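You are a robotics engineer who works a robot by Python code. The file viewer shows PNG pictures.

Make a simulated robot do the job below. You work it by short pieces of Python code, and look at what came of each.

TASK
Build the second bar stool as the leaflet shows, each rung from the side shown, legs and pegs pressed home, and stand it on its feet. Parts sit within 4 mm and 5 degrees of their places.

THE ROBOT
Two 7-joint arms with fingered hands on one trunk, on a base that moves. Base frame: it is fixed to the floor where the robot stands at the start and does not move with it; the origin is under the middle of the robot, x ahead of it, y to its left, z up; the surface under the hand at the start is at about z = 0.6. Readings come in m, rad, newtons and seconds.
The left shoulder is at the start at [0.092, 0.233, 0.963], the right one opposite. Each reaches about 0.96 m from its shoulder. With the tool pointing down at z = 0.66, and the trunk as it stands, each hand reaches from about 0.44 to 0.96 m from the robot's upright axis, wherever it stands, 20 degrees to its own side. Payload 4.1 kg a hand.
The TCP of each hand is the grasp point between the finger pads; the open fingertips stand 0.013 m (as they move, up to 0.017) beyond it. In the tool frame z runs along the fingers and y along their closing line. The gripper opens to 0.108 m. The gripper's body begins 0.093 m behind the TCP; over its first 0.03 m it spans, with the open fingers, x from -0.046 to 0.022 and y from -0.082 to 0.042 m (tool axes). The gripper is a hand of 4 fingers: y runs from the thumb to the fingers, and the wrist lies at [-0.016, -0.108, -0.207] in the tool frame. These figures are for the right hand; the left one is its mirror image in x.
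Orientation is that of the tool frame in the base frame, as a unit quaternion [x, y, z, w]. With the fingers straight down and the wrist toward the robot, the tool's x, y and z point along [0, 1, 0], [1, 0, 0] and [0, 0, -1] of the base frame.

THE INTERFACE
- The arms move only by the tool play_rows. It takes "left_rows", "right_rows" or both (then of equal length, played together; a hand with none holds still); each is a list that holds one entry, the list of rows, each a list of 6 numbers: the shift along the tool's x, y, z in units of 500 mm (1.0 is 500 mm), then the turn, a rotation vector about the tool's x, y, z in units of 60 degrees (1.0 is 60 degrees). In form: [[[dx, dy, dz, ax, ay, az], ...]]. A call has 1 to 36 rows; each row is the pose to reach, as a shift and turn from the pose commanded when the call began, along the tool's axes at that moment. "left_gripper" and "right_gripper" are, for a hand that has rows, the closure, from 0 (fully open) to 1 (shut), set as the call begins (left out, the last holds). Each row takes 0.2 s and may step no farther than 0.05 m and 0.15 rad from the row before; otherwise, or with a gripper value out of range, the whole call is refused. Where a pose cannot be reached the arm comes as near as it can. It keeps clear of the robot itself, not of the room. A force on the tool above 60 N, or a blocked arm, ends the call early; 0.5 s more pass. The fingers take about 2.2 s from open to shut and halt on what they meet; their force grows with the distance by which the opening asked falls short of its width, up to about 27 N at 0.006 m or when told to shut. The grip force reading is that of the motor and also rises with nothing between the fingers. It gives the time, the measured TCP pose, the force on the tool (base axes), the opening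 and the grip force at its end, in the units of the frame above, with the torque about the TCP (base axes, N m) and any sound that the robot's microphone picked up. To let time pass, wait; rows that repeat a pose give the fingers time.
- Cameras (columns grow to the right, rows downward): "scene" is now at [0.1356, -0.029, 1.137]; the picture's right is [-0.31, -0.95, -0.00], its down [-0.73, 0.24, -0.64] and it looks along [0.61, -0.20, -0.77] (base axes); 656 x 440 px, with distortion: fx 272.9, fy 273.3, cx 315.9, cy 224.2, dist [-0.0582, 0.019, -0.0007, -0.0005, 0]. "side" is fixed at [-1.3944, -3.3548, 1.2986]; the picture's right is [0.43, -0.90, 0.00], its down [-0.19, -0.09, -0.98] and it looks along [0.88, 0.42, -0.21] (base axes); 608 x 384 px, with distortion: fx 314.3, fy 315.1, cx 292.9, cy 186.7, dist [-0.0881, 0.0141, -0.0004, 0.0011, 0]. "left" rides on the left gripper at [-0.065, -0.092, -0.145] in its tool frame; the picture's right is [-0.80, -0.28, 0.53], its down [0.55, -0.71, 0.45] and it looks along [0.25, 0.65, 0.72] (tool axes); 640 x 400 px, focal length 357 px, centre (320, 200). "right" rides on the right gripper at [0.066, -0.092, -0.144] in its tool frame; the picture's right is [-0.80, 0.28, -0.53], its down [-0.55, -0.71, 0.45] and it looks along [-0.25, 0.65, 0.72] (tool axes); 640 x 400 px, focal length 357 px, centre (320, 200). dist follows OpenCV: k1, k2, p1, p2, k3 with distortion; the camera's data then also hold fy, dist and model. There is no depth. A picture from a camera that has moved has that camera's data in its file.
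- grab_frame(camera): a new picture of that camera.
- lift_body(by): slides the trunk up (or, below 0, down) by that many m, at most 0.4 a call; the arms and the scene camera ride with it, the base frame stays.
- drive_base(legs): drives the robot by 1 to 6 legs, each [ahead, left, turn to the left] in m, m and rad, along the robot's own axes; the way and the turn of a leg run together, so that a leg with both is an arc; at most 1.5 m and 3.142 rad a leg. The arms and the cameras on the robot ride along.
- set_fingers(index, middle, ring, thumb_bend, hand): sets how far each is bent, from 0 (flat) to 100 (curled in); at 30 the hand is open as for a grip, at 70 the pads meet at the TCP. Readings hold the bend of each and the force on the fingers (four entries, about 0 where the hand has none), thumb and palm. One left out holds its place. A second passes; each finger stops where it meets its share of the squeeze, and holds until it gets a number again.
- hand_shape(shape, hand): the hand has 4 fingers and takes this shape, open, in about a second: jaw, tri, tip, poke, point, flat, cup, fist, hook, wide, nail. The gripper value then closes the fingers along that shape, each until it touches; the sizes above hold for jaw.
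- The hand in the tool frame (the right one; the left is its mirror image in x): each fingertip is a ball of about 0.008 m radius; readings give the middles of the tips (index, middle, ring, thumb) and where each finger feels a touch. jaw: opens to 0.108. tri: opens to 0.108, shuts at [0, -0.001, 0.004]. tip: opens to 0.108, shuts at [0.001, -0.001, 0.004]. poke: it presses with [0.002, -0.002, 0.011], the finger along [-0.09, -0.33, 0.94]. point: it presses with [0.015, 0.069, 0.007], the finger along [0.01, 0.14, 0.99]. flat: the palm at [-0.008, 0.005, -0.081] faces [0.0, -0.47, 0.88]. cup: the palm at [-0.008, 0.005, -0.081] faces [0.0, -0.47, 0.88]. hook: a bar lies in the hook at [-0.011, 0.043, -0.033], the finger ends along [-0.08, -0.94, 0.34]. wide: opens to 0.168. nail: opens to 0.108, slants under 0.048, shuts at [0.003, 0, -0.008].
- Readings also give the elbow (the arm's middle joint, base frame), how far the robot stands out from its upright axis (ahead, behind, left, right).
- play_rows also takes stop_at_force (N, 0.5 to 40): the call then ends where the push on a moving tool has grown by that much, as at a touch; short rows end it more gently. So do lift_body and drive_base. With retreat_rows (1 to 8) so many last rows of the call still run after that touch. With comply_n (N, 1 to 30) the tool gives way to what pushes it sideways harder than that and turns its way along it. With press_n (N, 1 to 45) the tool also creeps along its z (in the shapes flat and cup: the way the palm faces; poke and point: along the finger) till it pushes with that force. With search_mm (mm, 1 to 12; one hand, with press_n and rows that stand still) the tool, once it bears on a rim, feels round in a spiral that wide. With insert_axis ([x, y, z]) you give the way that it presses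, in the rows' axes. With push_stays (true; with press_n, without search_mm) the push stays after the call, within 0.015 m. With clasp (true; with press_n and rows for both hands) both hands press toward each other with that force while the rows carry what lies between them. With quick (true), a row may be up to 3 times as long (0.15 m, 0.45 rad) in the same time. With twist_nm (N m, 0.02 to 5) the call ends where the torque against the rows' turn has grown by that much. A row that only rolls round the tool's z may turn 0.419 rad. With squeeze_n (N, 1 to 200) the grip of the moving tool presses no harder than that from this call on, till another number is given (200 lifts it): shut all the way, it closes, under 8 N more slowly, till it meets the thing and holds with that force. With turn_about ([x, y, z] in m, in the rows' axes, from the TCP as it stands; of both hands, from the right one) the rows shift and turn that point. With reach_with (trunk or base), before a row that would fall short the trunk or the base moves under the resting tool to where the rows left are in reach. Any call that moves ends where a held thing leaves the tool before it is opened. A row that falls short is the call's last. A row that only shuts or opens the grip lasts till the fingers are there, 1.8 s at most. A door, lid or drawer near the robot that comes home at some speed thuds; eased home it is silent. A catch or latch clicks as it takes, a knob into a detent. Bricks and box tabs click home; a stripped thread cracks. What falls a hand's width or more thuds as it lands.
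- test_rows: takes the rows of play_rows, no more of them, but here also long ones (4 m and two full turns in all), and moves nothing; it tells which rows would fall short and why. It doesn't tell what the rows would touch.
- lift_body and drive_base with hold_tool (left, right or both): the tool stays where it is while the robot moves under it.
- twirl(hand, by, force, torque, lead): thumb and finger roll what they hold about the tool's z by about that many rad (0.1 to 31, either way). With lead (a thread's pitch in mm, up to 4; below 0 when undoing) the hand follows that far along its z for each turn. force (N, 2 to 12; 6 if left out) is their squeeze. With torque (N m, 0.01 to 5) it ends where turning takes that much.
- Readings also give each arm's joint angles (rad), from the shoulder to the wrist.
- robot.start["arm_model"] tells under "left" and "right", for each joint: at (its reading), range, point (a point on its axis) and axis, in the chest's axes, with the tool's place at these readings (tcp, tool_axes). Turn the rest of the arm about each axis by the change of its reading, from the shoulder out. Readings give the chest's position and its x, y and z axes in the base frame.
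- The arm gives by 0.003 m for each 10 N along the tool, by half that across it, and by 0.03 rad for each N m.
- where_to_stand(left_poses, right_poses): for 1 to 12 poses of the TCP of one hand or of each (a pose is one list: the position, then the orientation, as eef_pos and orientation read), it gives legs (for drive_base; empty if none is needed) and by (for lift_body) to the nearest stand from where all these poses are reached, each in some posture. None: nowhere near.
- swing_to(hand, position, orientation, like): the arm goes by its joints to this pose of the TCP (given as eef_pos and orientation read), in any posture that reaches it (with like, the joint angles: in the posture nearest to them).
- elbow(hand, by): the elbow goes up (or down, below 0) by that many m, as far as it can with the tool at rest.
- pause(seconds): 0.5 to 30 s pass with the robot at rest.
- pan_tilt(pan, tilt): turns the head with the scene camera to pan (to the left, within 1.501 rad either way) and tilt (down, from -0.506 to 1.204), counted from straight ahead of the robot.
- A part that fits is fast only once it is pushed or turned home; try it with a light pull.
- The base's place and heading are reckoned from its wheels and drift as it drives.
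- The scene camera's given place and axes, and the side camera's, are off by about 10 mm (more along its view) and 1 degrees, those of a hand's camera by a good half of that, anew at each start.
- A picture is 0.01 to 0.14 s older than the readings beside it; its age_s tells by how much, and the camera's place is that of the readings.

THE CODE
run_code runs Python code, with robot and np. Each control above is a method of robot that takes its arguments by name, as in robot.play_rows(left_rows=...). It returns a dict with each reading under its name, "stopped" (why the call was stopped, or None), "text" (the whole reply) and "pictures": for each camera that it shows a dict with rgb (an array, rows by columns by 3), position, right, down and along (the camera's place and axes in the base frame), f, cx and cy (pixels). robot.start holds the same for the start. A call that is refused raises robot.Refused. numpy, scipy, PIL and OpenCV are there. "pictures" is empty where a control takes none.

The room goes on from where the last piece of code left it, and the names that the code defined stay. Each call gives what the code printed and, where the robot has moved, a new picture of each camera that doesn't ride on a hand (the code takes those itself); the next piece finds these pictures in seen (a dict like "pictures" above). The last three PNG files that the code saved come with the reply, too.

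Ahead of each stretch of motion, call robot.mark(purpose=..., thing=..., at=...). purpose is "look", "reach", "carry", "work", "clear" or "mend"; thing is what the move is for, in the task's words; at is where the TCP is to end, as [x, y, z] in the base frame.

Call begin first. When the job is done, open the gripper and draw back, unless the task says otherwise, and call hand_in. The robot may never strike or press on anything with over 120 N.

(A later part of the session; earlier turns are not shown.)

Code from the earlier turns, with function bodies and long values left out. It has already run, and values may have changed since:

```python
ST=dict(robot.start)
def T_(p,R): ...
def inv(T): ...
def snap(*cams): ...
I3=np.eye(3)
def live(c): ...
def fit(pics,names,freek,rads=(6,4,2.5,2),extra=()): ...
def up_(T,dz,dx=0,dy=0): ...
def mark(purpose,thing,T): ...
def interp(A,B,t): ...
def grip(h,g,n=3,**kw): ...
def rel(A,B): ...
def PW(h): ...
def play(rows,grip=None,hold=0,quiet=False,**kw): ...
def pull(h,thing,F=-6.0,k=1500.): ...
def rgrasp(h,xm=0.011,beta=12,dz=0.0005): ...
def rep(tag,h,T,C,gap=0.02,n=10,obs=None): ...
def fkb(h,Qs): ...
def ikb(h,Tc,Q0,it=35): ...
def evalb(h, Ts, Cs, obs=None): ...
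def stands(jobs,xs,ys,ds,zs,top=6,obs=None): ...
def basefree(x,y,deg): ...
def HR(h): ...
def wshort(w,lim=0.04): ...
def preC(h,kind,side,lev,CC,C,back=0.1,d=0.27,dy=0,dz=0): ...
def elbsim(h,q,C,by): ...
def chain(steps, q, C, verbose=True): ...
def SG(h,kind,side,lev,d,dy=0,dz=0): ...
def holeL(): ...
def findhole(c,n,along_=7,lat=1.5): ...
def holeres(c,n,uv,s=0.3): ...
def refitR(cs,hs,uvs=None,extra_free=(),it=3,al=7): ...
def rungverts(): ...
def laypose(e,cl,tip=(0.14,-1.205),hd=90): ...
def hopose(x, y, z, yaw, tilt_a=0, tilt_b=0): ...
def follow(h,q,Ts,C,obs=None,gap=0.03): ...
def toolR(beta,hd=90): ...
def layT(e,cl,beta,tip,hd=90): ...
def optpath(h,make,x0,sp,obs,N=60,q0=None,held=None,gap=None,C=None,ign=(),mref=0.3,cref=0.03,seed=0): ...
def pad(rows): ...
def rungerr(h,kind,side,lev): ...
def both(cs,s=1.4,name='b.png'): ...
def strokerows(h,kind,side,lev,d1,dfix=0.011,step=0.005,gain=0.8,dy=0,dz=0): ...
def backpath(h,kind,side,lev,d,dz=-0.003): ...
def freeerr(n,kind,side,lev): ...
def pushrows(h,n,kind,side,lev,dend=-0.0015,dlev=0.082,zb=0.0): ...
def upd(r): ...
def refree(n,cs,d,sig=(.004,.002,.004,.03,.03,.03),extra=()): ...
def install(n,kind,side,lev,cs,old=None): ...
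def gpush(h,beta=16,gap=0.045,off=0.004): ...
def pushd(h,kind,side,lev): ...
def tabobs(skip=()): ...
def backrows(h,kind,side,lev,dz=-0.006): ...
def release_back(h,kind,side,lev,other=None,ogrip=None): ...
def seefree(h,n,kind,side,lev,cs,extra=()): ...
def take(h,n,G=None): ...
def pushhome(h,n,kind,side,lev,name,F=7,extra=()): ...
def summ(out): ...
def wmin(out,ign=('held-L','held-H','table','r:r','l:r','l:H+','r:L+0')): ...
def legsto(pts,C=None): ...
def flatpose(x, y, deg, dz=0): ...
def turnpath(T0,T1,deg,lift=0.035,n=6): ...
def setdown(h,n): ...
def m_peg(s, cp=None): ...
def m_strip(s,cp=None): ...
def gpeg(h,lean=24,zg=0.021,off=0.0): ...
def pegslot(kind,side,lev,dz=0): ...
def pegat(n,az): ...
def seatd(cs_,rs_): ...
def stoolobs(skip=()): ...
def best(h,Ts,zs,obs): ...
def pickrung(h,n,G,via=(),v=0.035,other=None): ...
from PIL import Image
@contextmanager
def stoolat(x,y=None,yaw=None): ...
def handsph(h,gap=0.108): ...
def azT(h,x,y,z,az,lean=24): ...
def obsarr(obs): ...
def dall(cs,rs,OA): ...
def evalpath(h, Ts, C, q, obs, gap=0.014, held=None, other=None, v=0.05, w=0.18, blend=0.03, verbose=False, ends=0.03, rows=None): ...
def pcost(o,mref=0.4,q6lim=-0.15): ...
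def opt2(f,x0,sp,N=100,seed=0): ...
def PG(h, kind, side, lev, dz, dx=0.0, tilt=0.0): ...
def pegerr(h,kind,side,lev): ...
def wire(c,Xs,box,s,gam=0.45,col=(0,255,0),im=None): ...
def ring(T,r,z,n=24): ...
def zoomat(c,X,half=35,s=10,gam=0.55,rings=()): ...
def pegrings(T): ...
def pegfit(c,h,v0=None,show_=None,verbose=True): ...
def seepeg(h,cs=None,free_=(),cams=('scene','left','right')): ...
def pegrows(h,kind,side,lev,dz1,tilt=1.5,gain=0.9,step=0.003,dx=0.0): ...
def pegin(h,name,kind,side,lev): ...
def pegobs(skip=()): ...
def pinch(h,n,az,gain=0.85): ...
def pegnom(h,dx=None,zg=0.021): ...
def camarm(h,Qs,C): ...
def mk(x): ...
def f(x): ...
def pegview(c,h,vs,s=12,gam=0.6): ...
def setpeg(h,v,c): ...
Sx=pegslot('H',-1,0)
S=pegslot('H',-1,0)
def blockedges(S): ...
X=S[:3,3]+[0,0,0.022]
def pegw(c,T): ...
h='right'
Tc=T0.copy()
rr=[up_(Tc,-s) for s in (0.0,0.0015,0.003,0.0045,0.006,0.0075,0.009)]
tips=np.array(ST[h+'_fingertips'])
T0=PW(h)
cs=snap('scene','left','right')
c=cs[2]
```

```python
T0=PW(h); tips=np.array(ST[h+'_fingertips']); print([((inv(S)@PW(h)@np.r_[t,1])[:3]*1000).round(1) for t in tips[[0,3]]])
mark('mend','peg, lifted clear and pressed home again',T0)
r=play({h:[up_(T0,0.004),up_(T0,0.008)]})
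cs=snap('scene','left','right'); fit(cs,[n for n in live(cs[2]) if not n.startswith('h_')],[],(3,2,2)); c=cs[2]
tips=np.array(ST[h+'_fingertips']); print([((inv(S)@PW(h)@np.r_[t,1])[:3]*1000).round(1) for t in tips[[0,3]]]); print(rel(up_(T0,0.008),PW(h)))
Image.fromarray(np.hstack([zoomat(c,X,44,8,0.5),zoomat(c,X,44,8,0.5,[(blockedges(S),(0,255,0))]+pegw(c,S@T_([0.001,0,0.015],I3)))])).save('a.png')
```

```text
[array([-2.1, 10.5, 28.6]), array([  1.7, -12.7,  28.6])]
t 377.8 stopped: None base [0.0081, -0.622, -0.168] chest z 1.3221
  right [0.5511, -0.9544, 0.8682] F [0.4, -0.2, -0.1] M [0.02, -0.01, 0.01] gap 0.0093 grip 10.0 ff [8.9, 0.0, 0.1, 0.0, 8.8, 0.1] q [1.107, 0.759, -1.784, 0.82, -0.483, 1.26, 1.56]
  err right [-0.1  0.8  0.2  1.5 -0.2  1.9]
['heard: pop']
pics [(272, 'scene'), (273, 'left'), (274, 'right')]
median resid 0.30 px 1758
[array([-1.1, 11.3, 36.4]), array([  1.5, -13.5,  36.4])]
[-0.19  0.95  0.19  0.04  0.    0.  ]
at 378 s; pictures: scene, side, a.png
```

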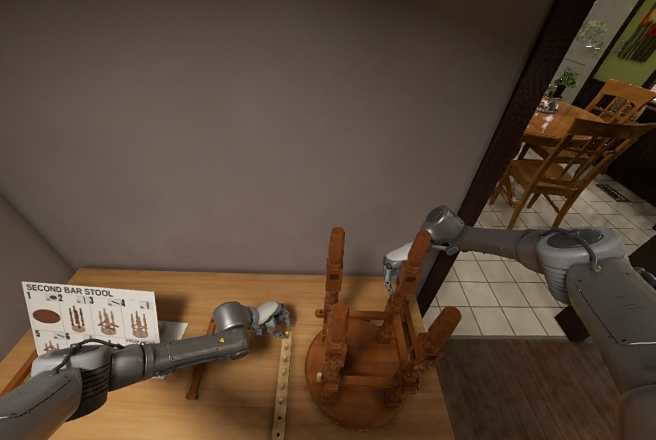

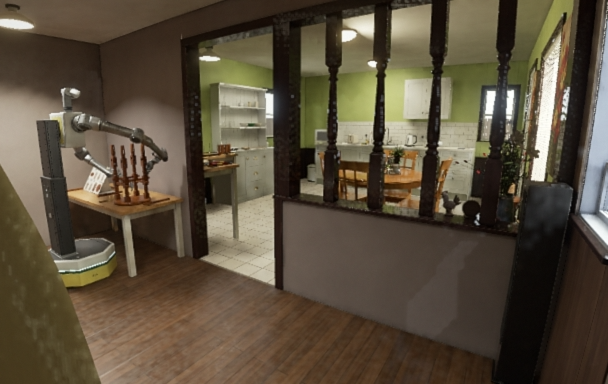

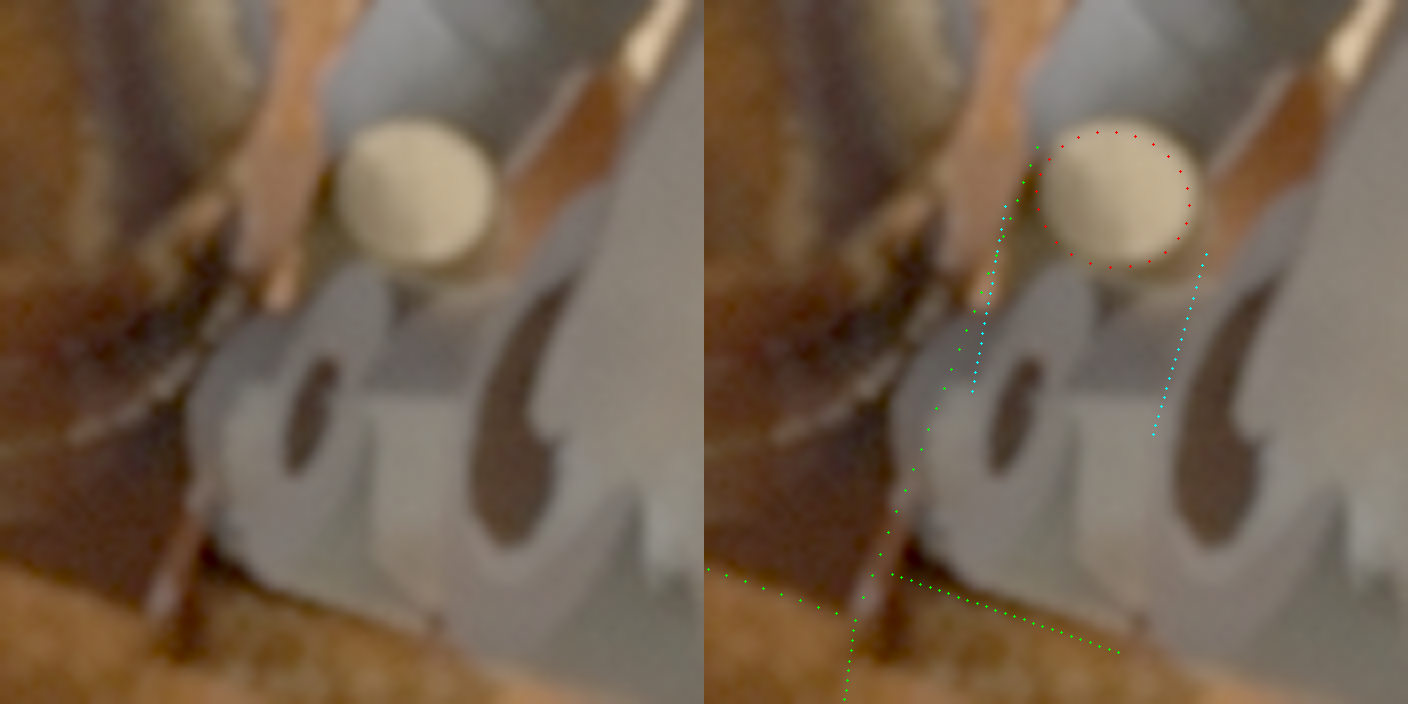

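```python
T0=PW(h); Tc=T0.copy(); Tc[:3,3]+=Sx[:3,:3]@np.array([-0.0007,0.0002,0.0])
rr=[up_(Tc,-s) for s in (0.002,0.005,0.008,0.0105,0.013)]
mark('work','peg home',up_(Tc,-0.016))
r=play({h:rr},stop_at_force=4)
cs=snap('scene','left','right'); fit(cs,[n for n in live(cs[2]) if not n.startswith('h_')],[],(3,2,2)); c=cs[2]
tips=np.array(ST[h+'_fingertips']); tp=[((inv(S)@PW(h)@np.r_[t,1])[:3]*1000).round(1) for t in tips[[0,3]]]; print(tp,ST[h+'_touch'])
Image.fromarray(np.hstack([zoomat(c,X,44,8,0.5),zoomat(c,X,44,8,0.5,[(blockedges(S),(0,255,0))]+pegw(c,S@T_([0.001,0,(tp[0][2]+tp[1][2])/2000-0.0205],I3)))])).save('a.png')
```

```text
t 379.5 stopped: stopped in row 5 (right hand): the force on the tool changed by as much as was asked; the commanded pose now lies on the row's line, as far along as the tool got base [0.0081, -0.622, -0.168] chest z 1.322
  right [0.5506, -0.9534, 0.8589] F [-0.3, -0.4, 0.7] M [-0.03, 0.01, -0.01] gap 0.009 grip 20.0 ff [17.4, 0.0, 0.0, 0.0, 18.2, 0.1] q [1.093, 0.735, -1.785, 0.778, -0.478, 1.269, 1.543]
  err right [-0.   1.1 -3.8  0.6 -2.1  0.2]
["stopped in row 5 (right hand): the force on the tool changed by as much as was asked; the commanded pose now lies on the row's line, as far along as the tool got"]
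pics [(275, 'scene'), (276, 'left'), (277, 'right')]
median resid 0.30 px 1746
[array([-1.5, 11.5, 27.1]), array([  2.1, -12.7,  25.5])] [[0.002, 0.0064, 0.003], None, None, [-0.0001, -0.0072, 0.0028]]
at 379 s; pictures: scene, side, a.png
```

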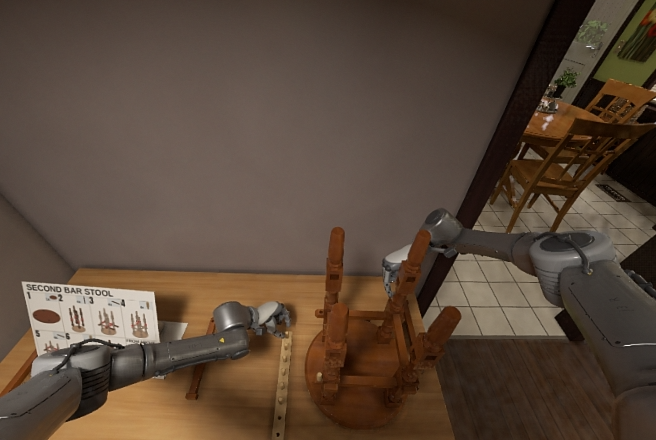

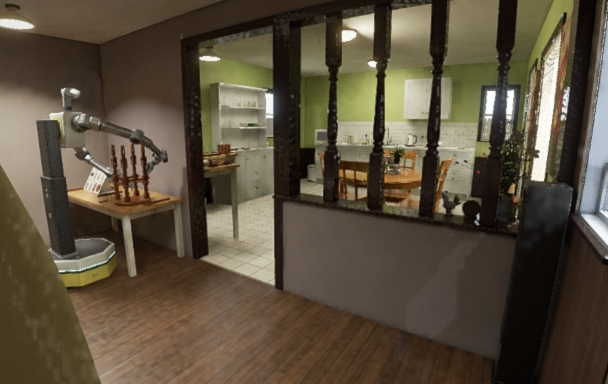

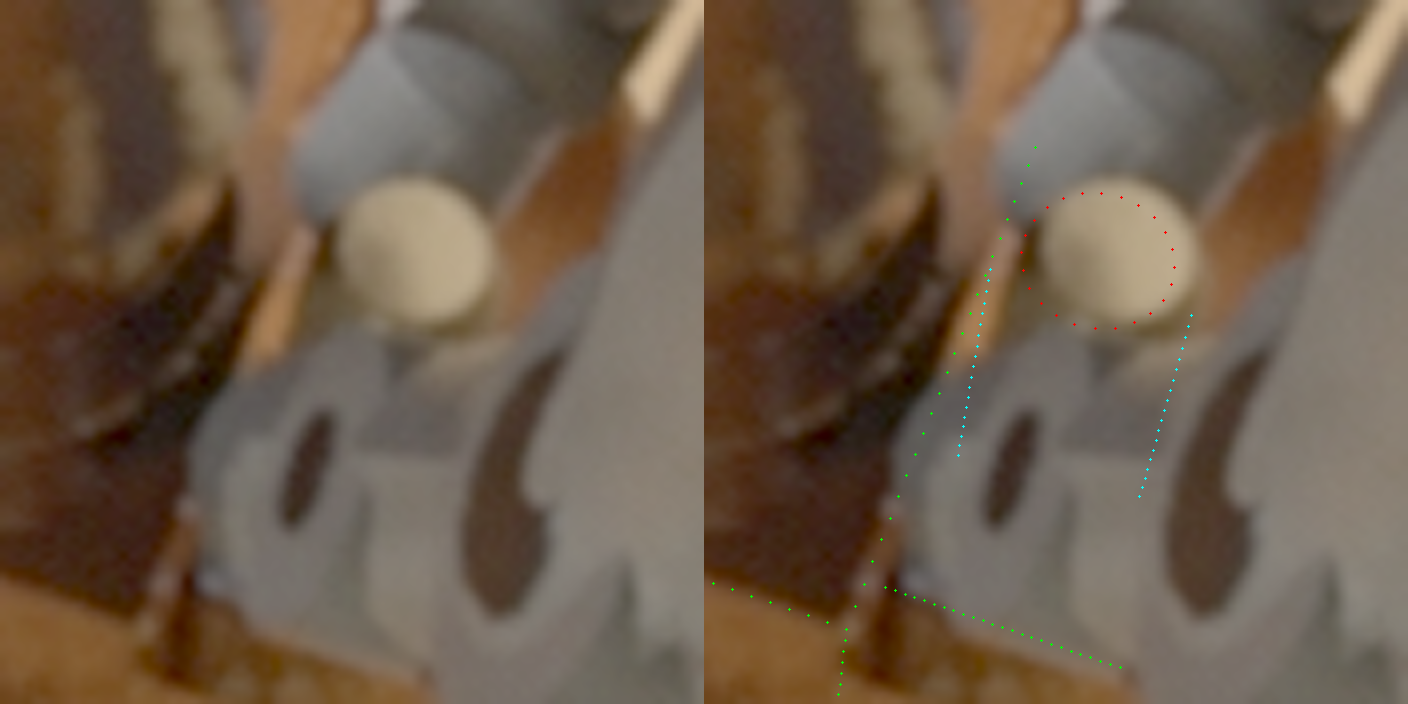

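```python
T0=PW(h); Tc=T0.copy(); Tc[:3,3]+=Sx[:3,:3]@np.array([-0.0013,0.0,0.0])
rr=[up_(Tc,-s) for s in (0.001,0.003,0.005,0.007,0.009,0.0105,0.012,0.0135,0.015)]
r=play({h:rr},stop_at_force=22)
cs=snap('scene','left','right'); fit(cs,[n for n in live(cs[2]) if not n.startswith('h_')],[],(3,2,2)); c=cs[2]
tips=np.array(ST[h+'_fingertips']); tp=[((inv(S)@PW(h)@np.r_[t,1])[:3]*1000).round(1) for t in tips[[0,3]]]; print(tp,ST[h+'_touch'])
Image.fromarray(np.hstack([zoomat(c,X,44,8,0.5),zoomat(c,X,44,8,0.5,[(blockedges(S),(0,255,0))]+pegw(c,S@T_([0.001,0,0],I3)))])).save('a.png')
```

```text
t 381.8 stopped: None base [0.008, -0.622, -0.168] chest z 1.3209
  right [0.5509, -0.9533, 0.8543] F [-3.9, 0.8, 20.2] M [0.1, 0.13, 0.05] gap 0.0097 grip 20.4 ff [33.7, 0.0, 0.0, 0.0, 22.7, 0.0] q [1.08, 0.712, -1.784, 0.737, -0.468, 1.288, 1.527]
  err right [ -0.3   0.7 -11.3  -7.3  -1.2   2.2]
[]
pics [(278, 'scene'), (279, 'left'), (280, 'right')]
median resid 0.29 px 1747
[array([-2.3, 11.4, 22.7]), array([  1.4, -11.5,  21.6])] [[0.0028, 0.0071, 0.0061], None, None, [0.0002, -0.0075, 0.0028]]
at 382 s; pictures: scene, side, a.png
```

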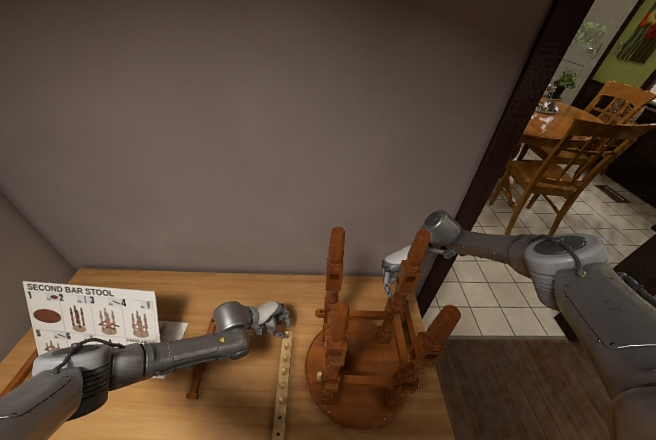

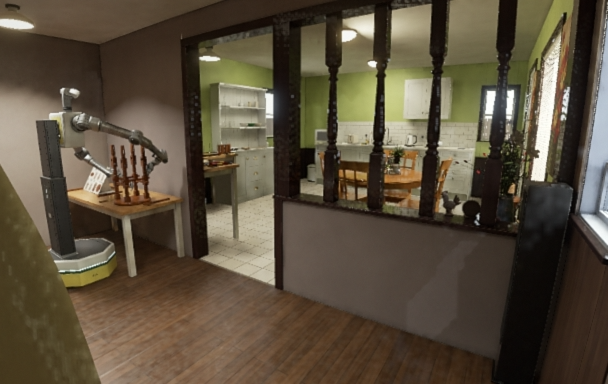

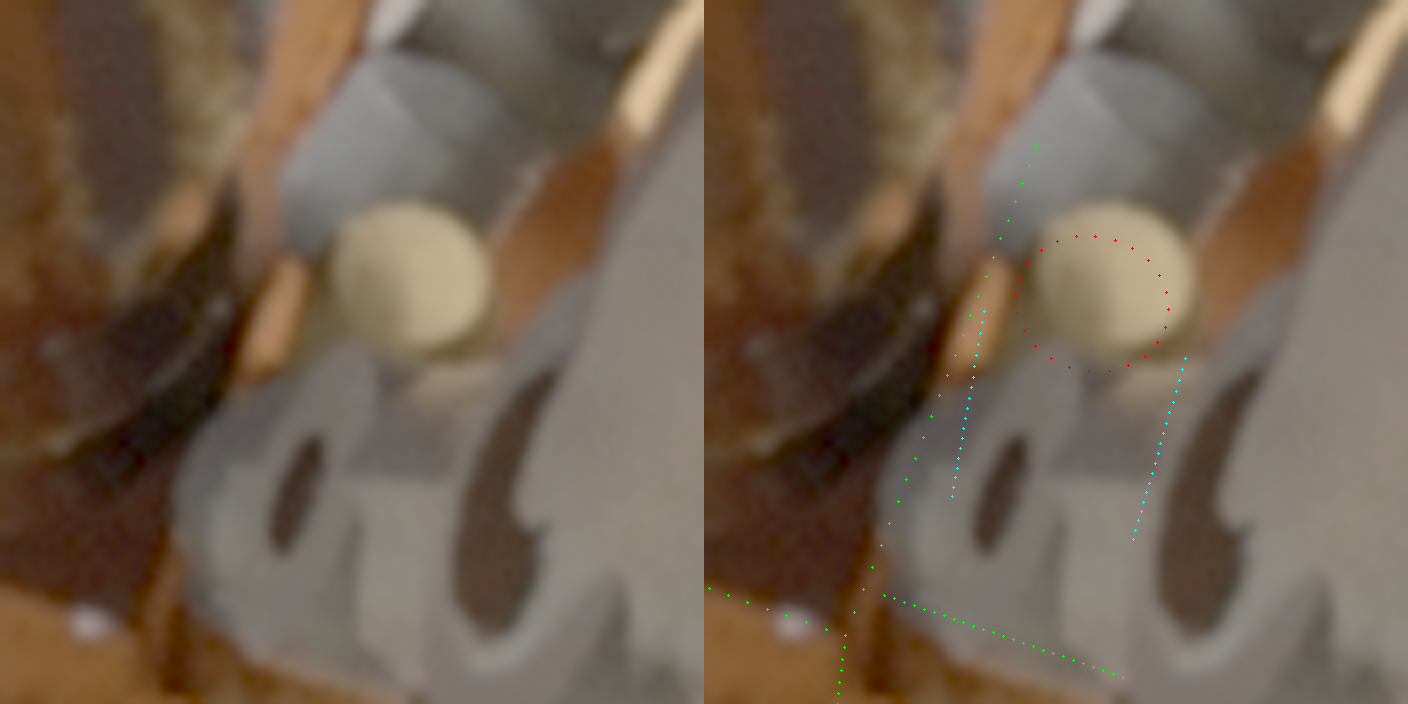

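```python
T0=PW(h); Tc=T0.copy(); Tc[:3,3]+=Sx[:3,:3]@np.array([-0.0022,0.0,0.0])
rr=[interp(T0,Tc,0.5),Tc,up_(Tc,-0.001),up_(Tc,-0.002)]
r=play({h:rr},stop_at_force=12)
cs=snap('scene','left','right'); fit(cs,[n for n in live(cs[2]) if not n.startswith('h_')],[],(3,2,2)); c=cs[2]
tips=np.array(ST[h+'_fingertips']); tp=[((inv(S)@PW(h)@np.r_[t,1])[:3]*1000).round(1) for t in tips[[0,3]]]; print(tp,ST[h+'_touch'])
Image.fromarray(np.hstack([zoomat(c,X,44,8,0.5),zoomat(c,X,44,8,0.5,[(blockedges(S),(0,255,0))]+pegw(c,S@T_([0.001,0,0],I3)))])).save('a.png')
```

```text
t 383.1 stopped: None base [0.0081, -0.622, -0.168] chest z 1.321
  right [0.5516, -0.9526, 0.8537] F [2.4, -0.3, 22.1] M [0.24, 0.11, -0.06] gap 0.0096 grip 20.4 ff [39.2, 0.1, 0.0, 0.0, 21.8, 0.0] q [1.08, 0.723, -1.78, 0.752, -0.469, 1.278, 1.529]
  err right [-2.4  0.9 -2.  -0.7  1.2  3.1]
[]
pics [(281, 'scene'), (282, 'left'), (283, 'right')]
median resid 0.28 px 1756
[array([-1.4, 11.8, 22.8]), array([  0.9, -11.4,  21.4])] [[0.0027, 0.0084, 0.0066], None, None, [-0.001, -0.0084, 0.0021]]
at 383 s; pictures: scene, side, a.png
```

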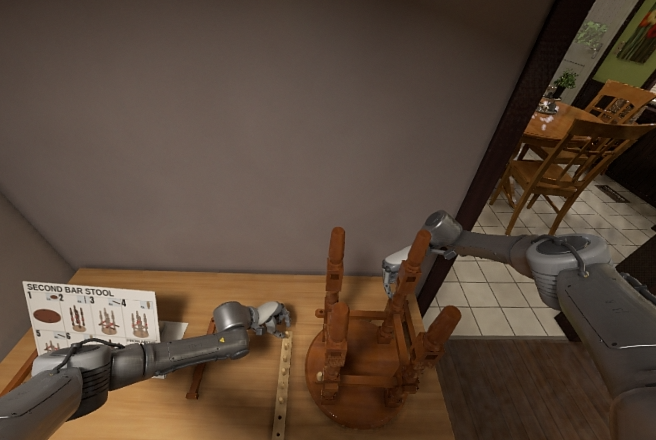

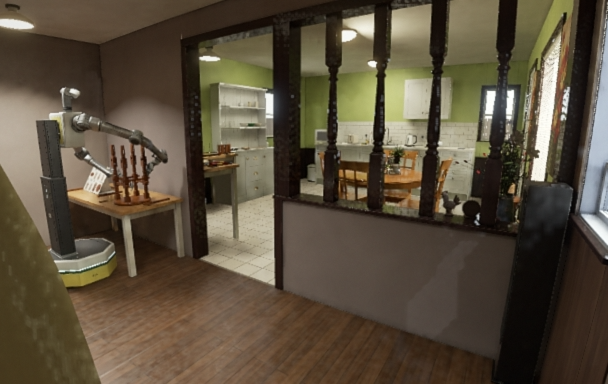

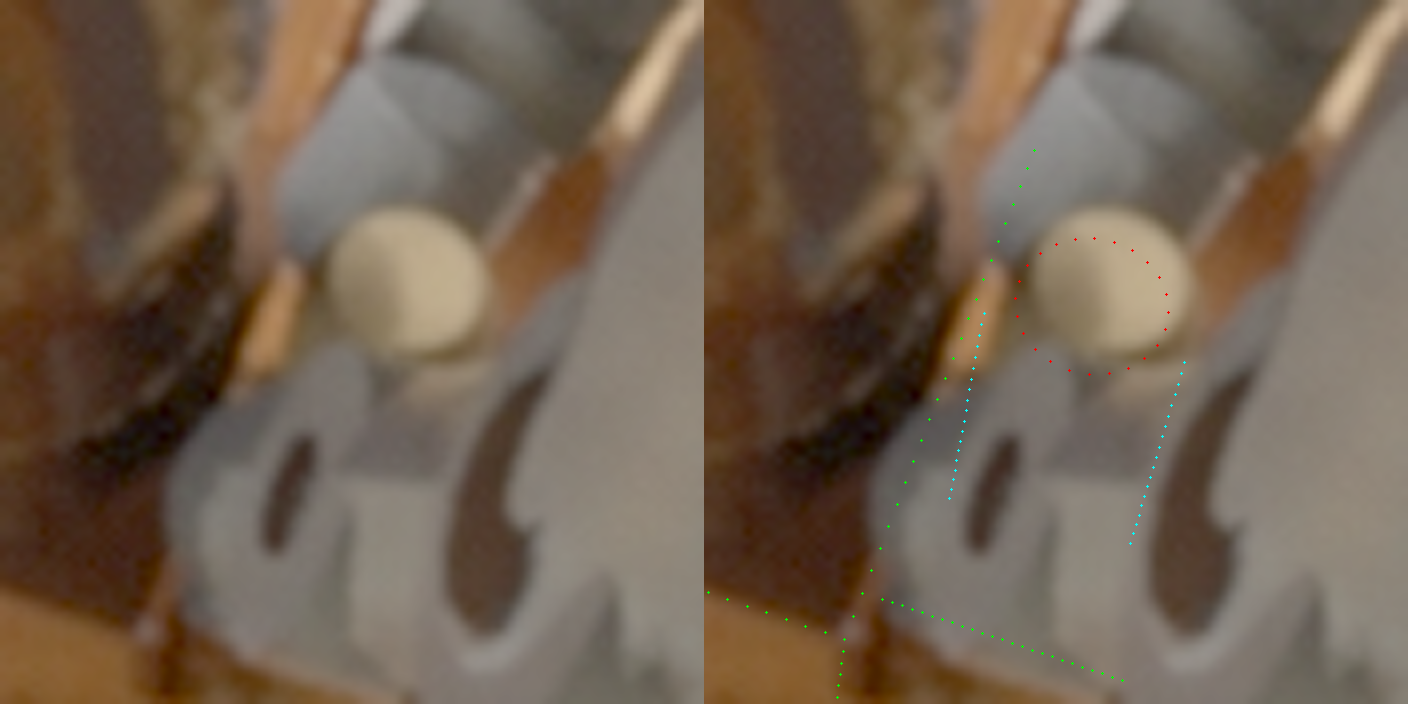

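```python
def tipsin(h,S):
    tips=np.array(ST[h+'_fingertips']); tp=np.array([(inv(S)@PW(h)@np.r_[t,1])[:3] for t in tips[[0,3]]]); print('  tips',(tp*1000).round(1).tolist(),'mid',(tp.mean(0)*1000).round(1)); return tp.mean(0)
def seeS(h,S,dz=None,dx=0.001,name='a.png',cams=('scene','left','right')):
    cs=snap(*cams); c=[c for c in cs if c['cam']==h][0]; fit(cs,[n for n in live(c) if not n.startswith('h_')],[],(3,2,2)); m=tipsin(h,S); X=S[:3,3]+[0,0,0.022]
    ov=[(blockedges(S),(0,255,0))]+pegw(c,S@T_([dx,0,0 if dz is None else dz],I3))
    Image.fromarray(np.hstack([zoomat(c,X,44,8,0.5),zoomat(c,X,44,8,0.5,ov)])).save(name); return cs,m
T0=PW(h); mark('mend','peg, new pinch',up_(T0,0.006))
r=play({h:[up_(T0,0.005,0.0005),up_(T0,0.0105,0.001)]})
T0=PW(h); Tc=up_(T0,0.0065,0.0015)
r=play({h:[T0,interp(T0,Tc,0.5),Tc]},{h:0.83})
cs,m=seeS(h,S,0.003)
```

```text
t 384.0 stopped: None base [0.0081, -0.622, -0.168] chest z 1.3209
  right [0.5506, -0.9531, 0.854] F [5.5, -0.4, 0.0] M [0.03, -0.04, 0.05] gap 0.0091 grip 20.3 ff [21.5, 0.1, 0.0, 0.0, 22.6, 0.0] q [1.086, 0.738, -1.78, 0.789, -0.483, 1.258, 1.541]
  err right [ 1.2  1.7 10.   4.9  2.6 -2.3]
[]
t 387.1 stopped: None base [0.0081, -0.622, -0.168] chest z 1.32
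  right [0.5494, -0.9531, 0.8597] F [-0.7, 0.1, 0.2] M [0.0, 0.02, 0.02] gap 0.0208 grip 0.1 ff [0.0, 0.0, 0.0, 0.0, 0.1, 0.0] q [1.091, 0.747, -1.777, 0.803, -0.487, 1.258, 1.548]
  err right [ 2.7  0.2  0.8 -1.8 -2.1  0.4]
[]
pics [(284, 'scene'), (285, 'left'), (286, 'right')]
median resid 0.28 px 1754
  tips [[-2.0, 16.9, 26.9], [-1.0, -17.6, 27.6]] mid [-1.5 -0.4 27.3]
at 387 s; pictures: scene, side, a.png
```

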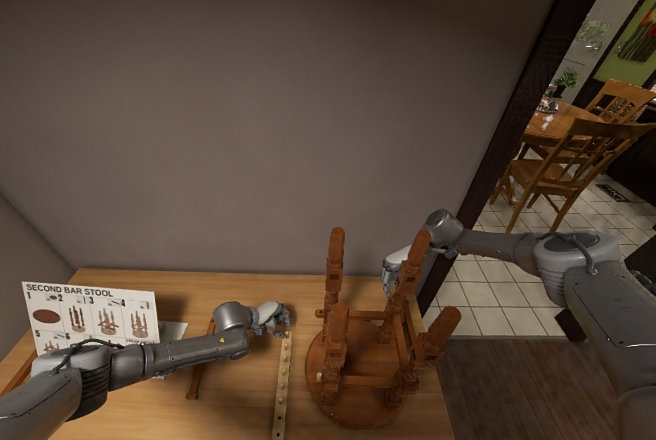

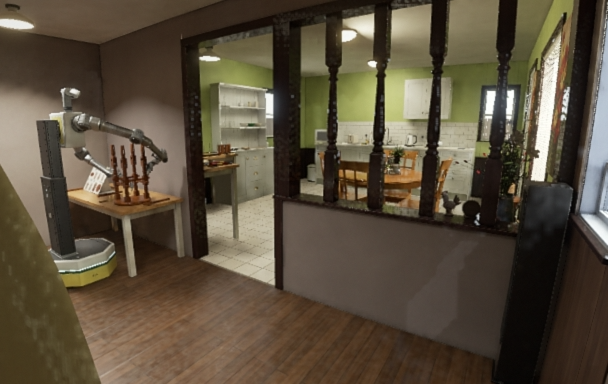

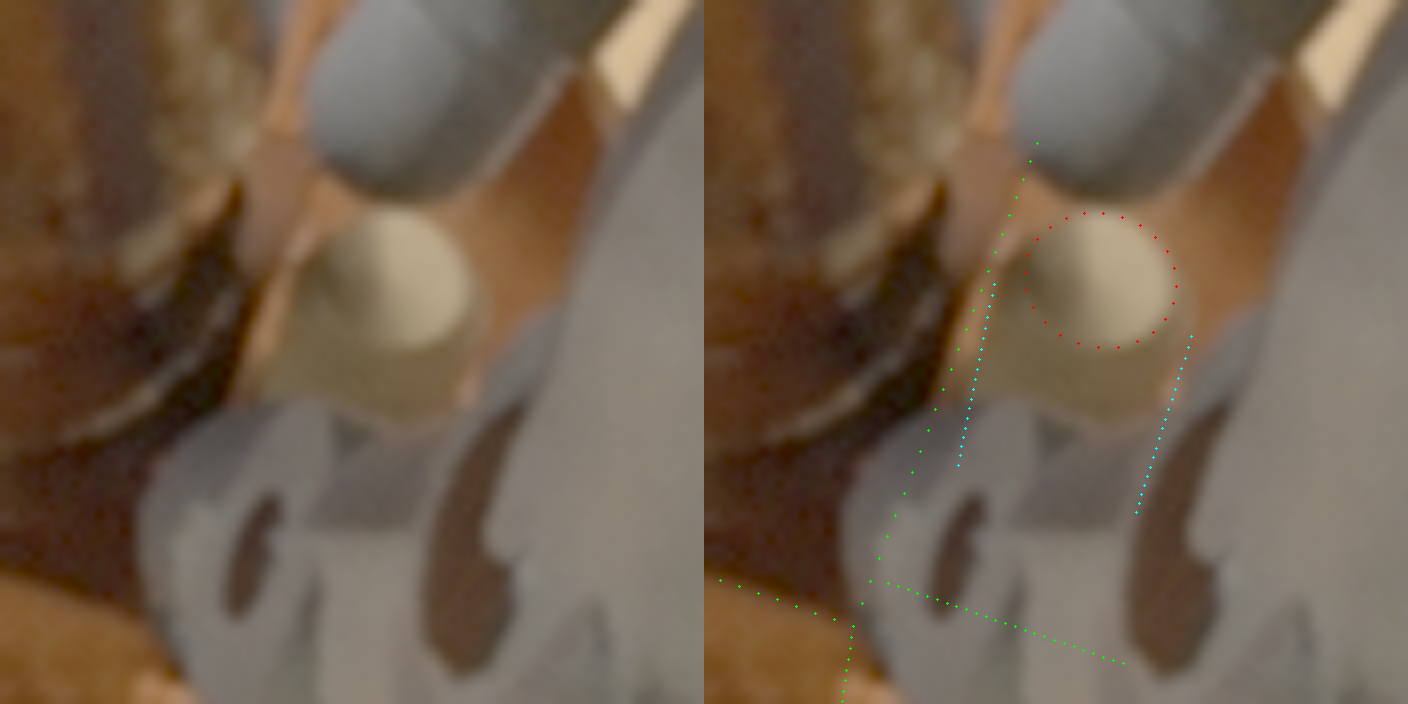

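```python
T0=PW(h); Tc=up_(T0,0.001,0.003)
r=play({h:[Tc]},quiet=True)
r=grip(h,1.0,2,squeeze_n=16)
cs,m=seeS(h,S,0.003)
```

```text
t 389.1 stopped: None base [0.0081, -0.622, -0.168] chest z 1.32
  right [0.5518, -0.953, 0.8584] F [0.2, -0.6, -0.2] M [0.0, -0.01, 0.0] gap 0.0113 grip 9.2 ff [8.1, 0.1, 0.0, 0.0, 7.9, 0.0] q [1.091, 0.74, -1.778, 0.785, -0.483, 1.267, 1.543]
  tips [[0.0026, 0.0108, 0.0043], [-0.009, -0.0035, -0.058], [-0.027, -0.0077, -0.0673], [0.0001, -0.0139, 0.0029]] ['left_mean force: [0.18, -0.04, -0.13]', 'right_mean force: [0.11, -0.21, -0.08]', 'right_touch: [[0.0006, 0.0055, 0.0039], -, -, [0.0001, -0.0084, 0.003]]']
pics [(287, 'scene'), (288, 'left'), (289, 'right')]
median resid 0.30 px 1734
  tips [[-1.8, 11.2, 26.4], [1.0, -13.5, 26.4]] mid [-0.4 -1.2 26.4]
at 389 s; pictures: scene, side, a.png
```

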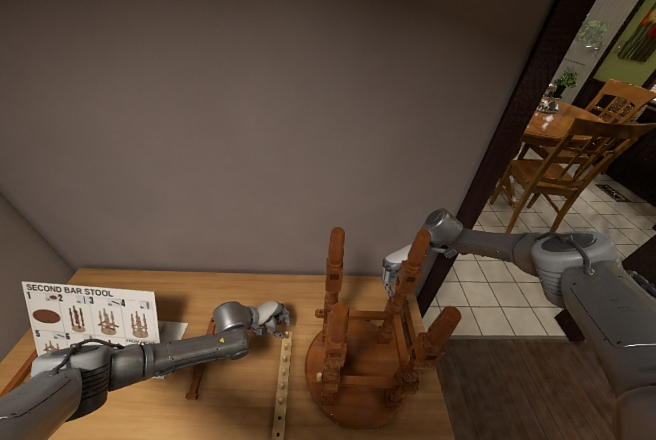

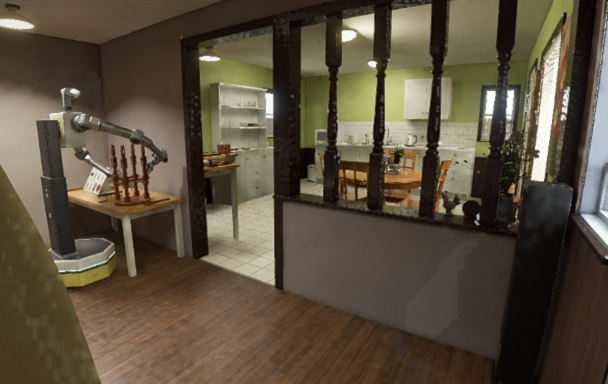

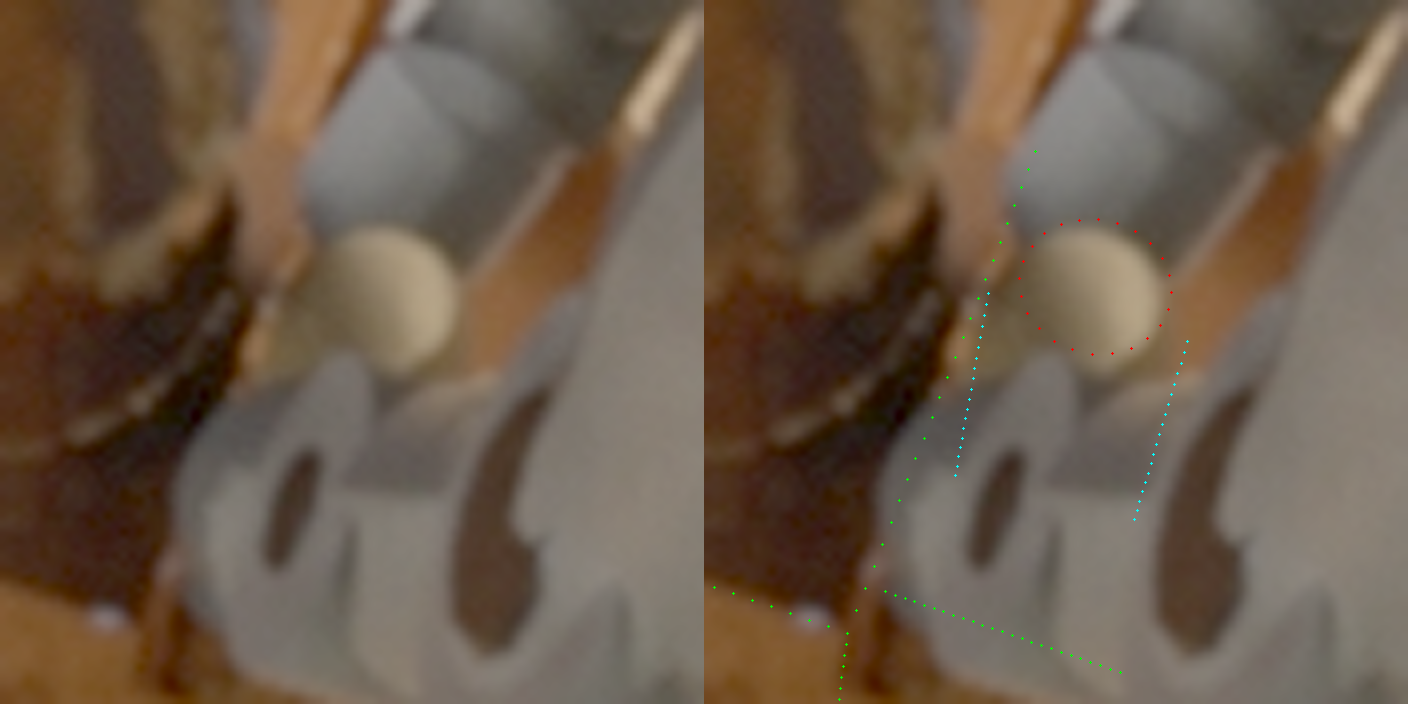

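```python
T0=PW(h); Tc=up_(T0,0,0.0008,0.0005)
rr=[up_(Tc,-s) for s in (0.001,0.003,0.005,0.0065,0.008,0.0095,0.0105)]
mark('work','peg home',up_(Tc,-0.003))
r=play({h:rr},stop_at_force=19)
print(ST[h+'_touch']); cs,m=seeS(h,S,0.0)
```

```text
t 391.0 stopped: None base [0.0081, -0.622, -0.168] chest z 1.3218
  right [0.5551, -0.954, 0.8542] F [-3.4, -0.4, 13.4] M [-0.02, 0.03, 0.02] gap 0.0132 grip 15.8 ff [14.8, 0.0, 0.0, 0.0, 16.3, 0.0] q [1.082, 0.707, -1.782, 0.724, -0.473, 1.292, 1.525]
  err right [-3.1  1.1 -6.6 -1.3  1.   1.1]
['heard: snap']
[[0.0024, 0.0062, 0.0031], None, None, [0.0007, -0.0075, 0.0018]]
pics [(290, 'scene'), (291, 'left'), (292, 'right')]
median resid 0.28 px 1772
  tips [[4.2, 11.4, 22.3], [4.7, -12.4, 22.3]] mid [ 4.4 -0.5 22.3]
at 391 s; pictures: scene, side, a.png
```

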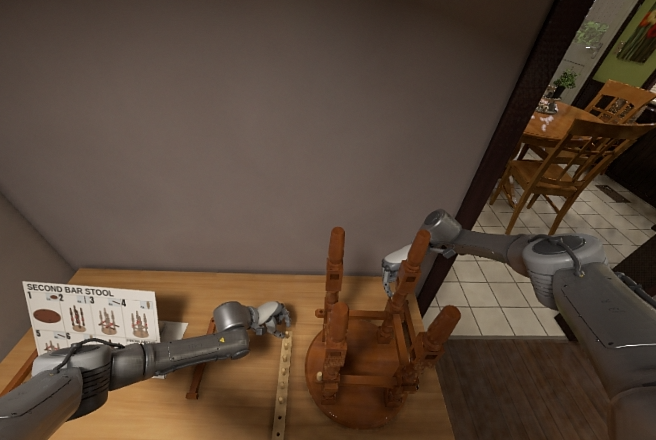

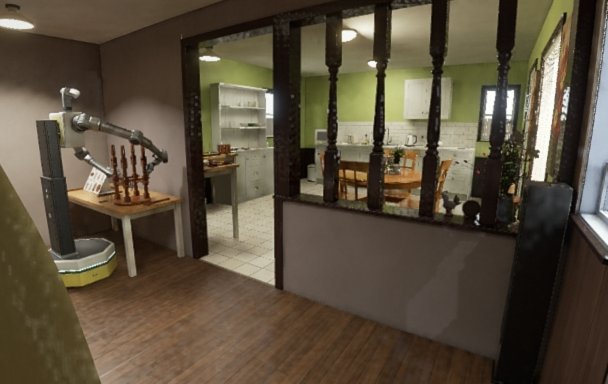

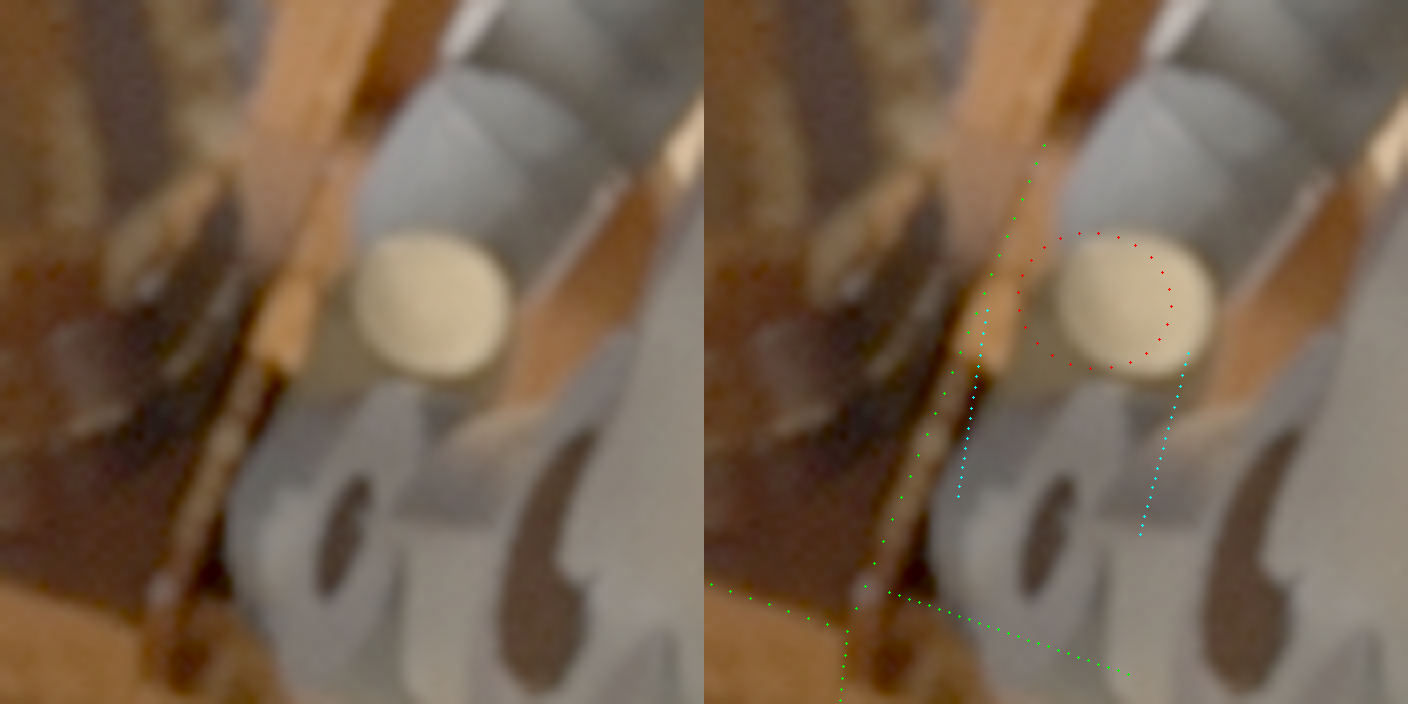

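```python
T0=PW(h); mark('work','light pull on the peg',up_(T0,0.001))
r=play({h:[up_(T0,0.003),up_(T0,0.0062)]})
cs,m=seeS(h,S,0.0)
```

```text
t 391.9 stopped: None base [0.0081, -0.622, -0.168] chest z 1.3206
  right [0.5536, -0.9537, 0.8545] F [-1.0, 0.5, 0.3] M [0.02, -0.01, 0.01] gap 0.0131 grip 16.4 ff [13.6, 0.0, 0.0, 0.1, 13.6, 0.1] q [1.086, 0.723, -1.778, 0.754, -0.48, 1.278, 1.534]
  err right [ 0.9  1.4  5.2 -0.2  0.6  0.3]
[]
pics [(293, 'scene'), (294, 'left'), (295, 'right')]
median resid 0.30 px 1755
  tips [[2.8, 11.2, 24.0], [4.3, -13.6, 24.3]] mid [ 3.6 -1.2 24.1]
at 392 s; pictures: scene, side, a.png
```

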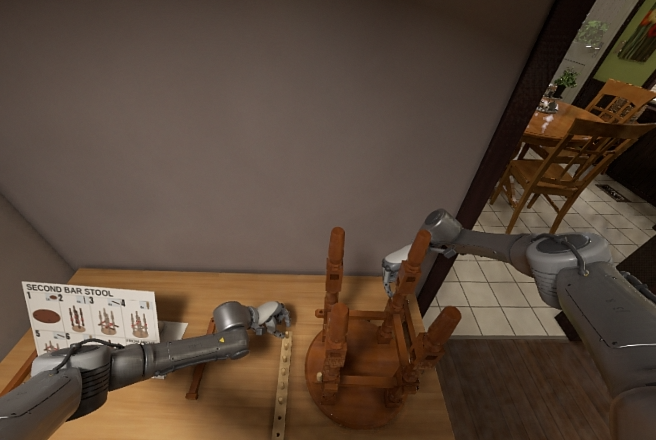

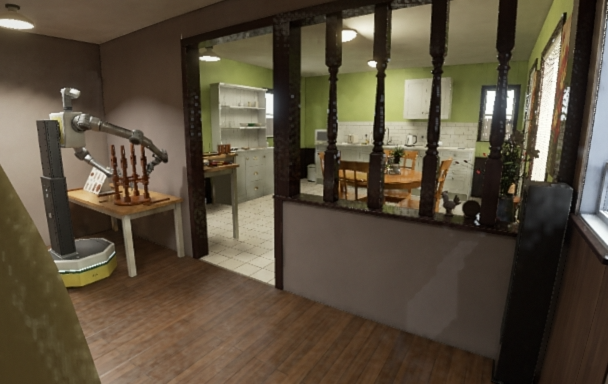

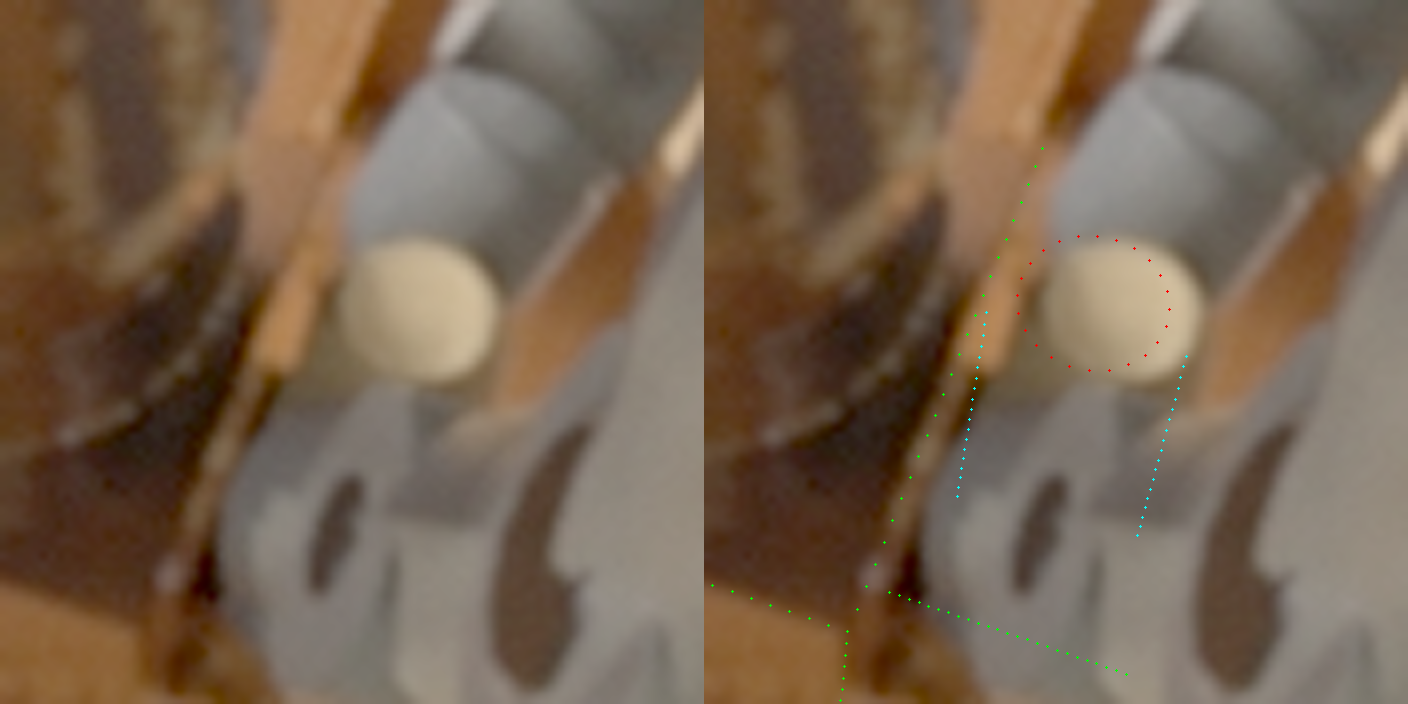

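```python
T0=PW(h)
r=play({h:[up_(T0,0.0007,-0.0008),up_(T0,0.0014,-0.0014),up_(T0,0.002,-0.0016)]},stop_at_force=3)
cs,m=seeS(h,S,0.0)
```

```text
t 393.0 stopped: None base [0.0081, -0.622, -0.168] chest z 1.3207
  right [0.5504, -0.9532, 0.8559] F [0.1, -0.1, 0.3] M [0.03, -0.06, 0.0] gap 0.013 grip 16.2 ff [13.7, 0.0, 0.0, 0.0, 13.9, 0.0] q [1.086, 0.737, -1.775, 0.785, -0.485, 1.264, 1.543]
  err right [ 2.1  0.8  0.7 -1.5  0.6  0.6]
[]
pics [(296, 'scene'), (297, 'left'), (298, 'right')]
median resid 0.30 px 1749
  tips [[-0.8, 12.0, 23.6], [1.8, -12.6, 24.9]] mid [ 0.5 -0.3 24.2]
at 393 s; pictures: scene, side, a.png
```

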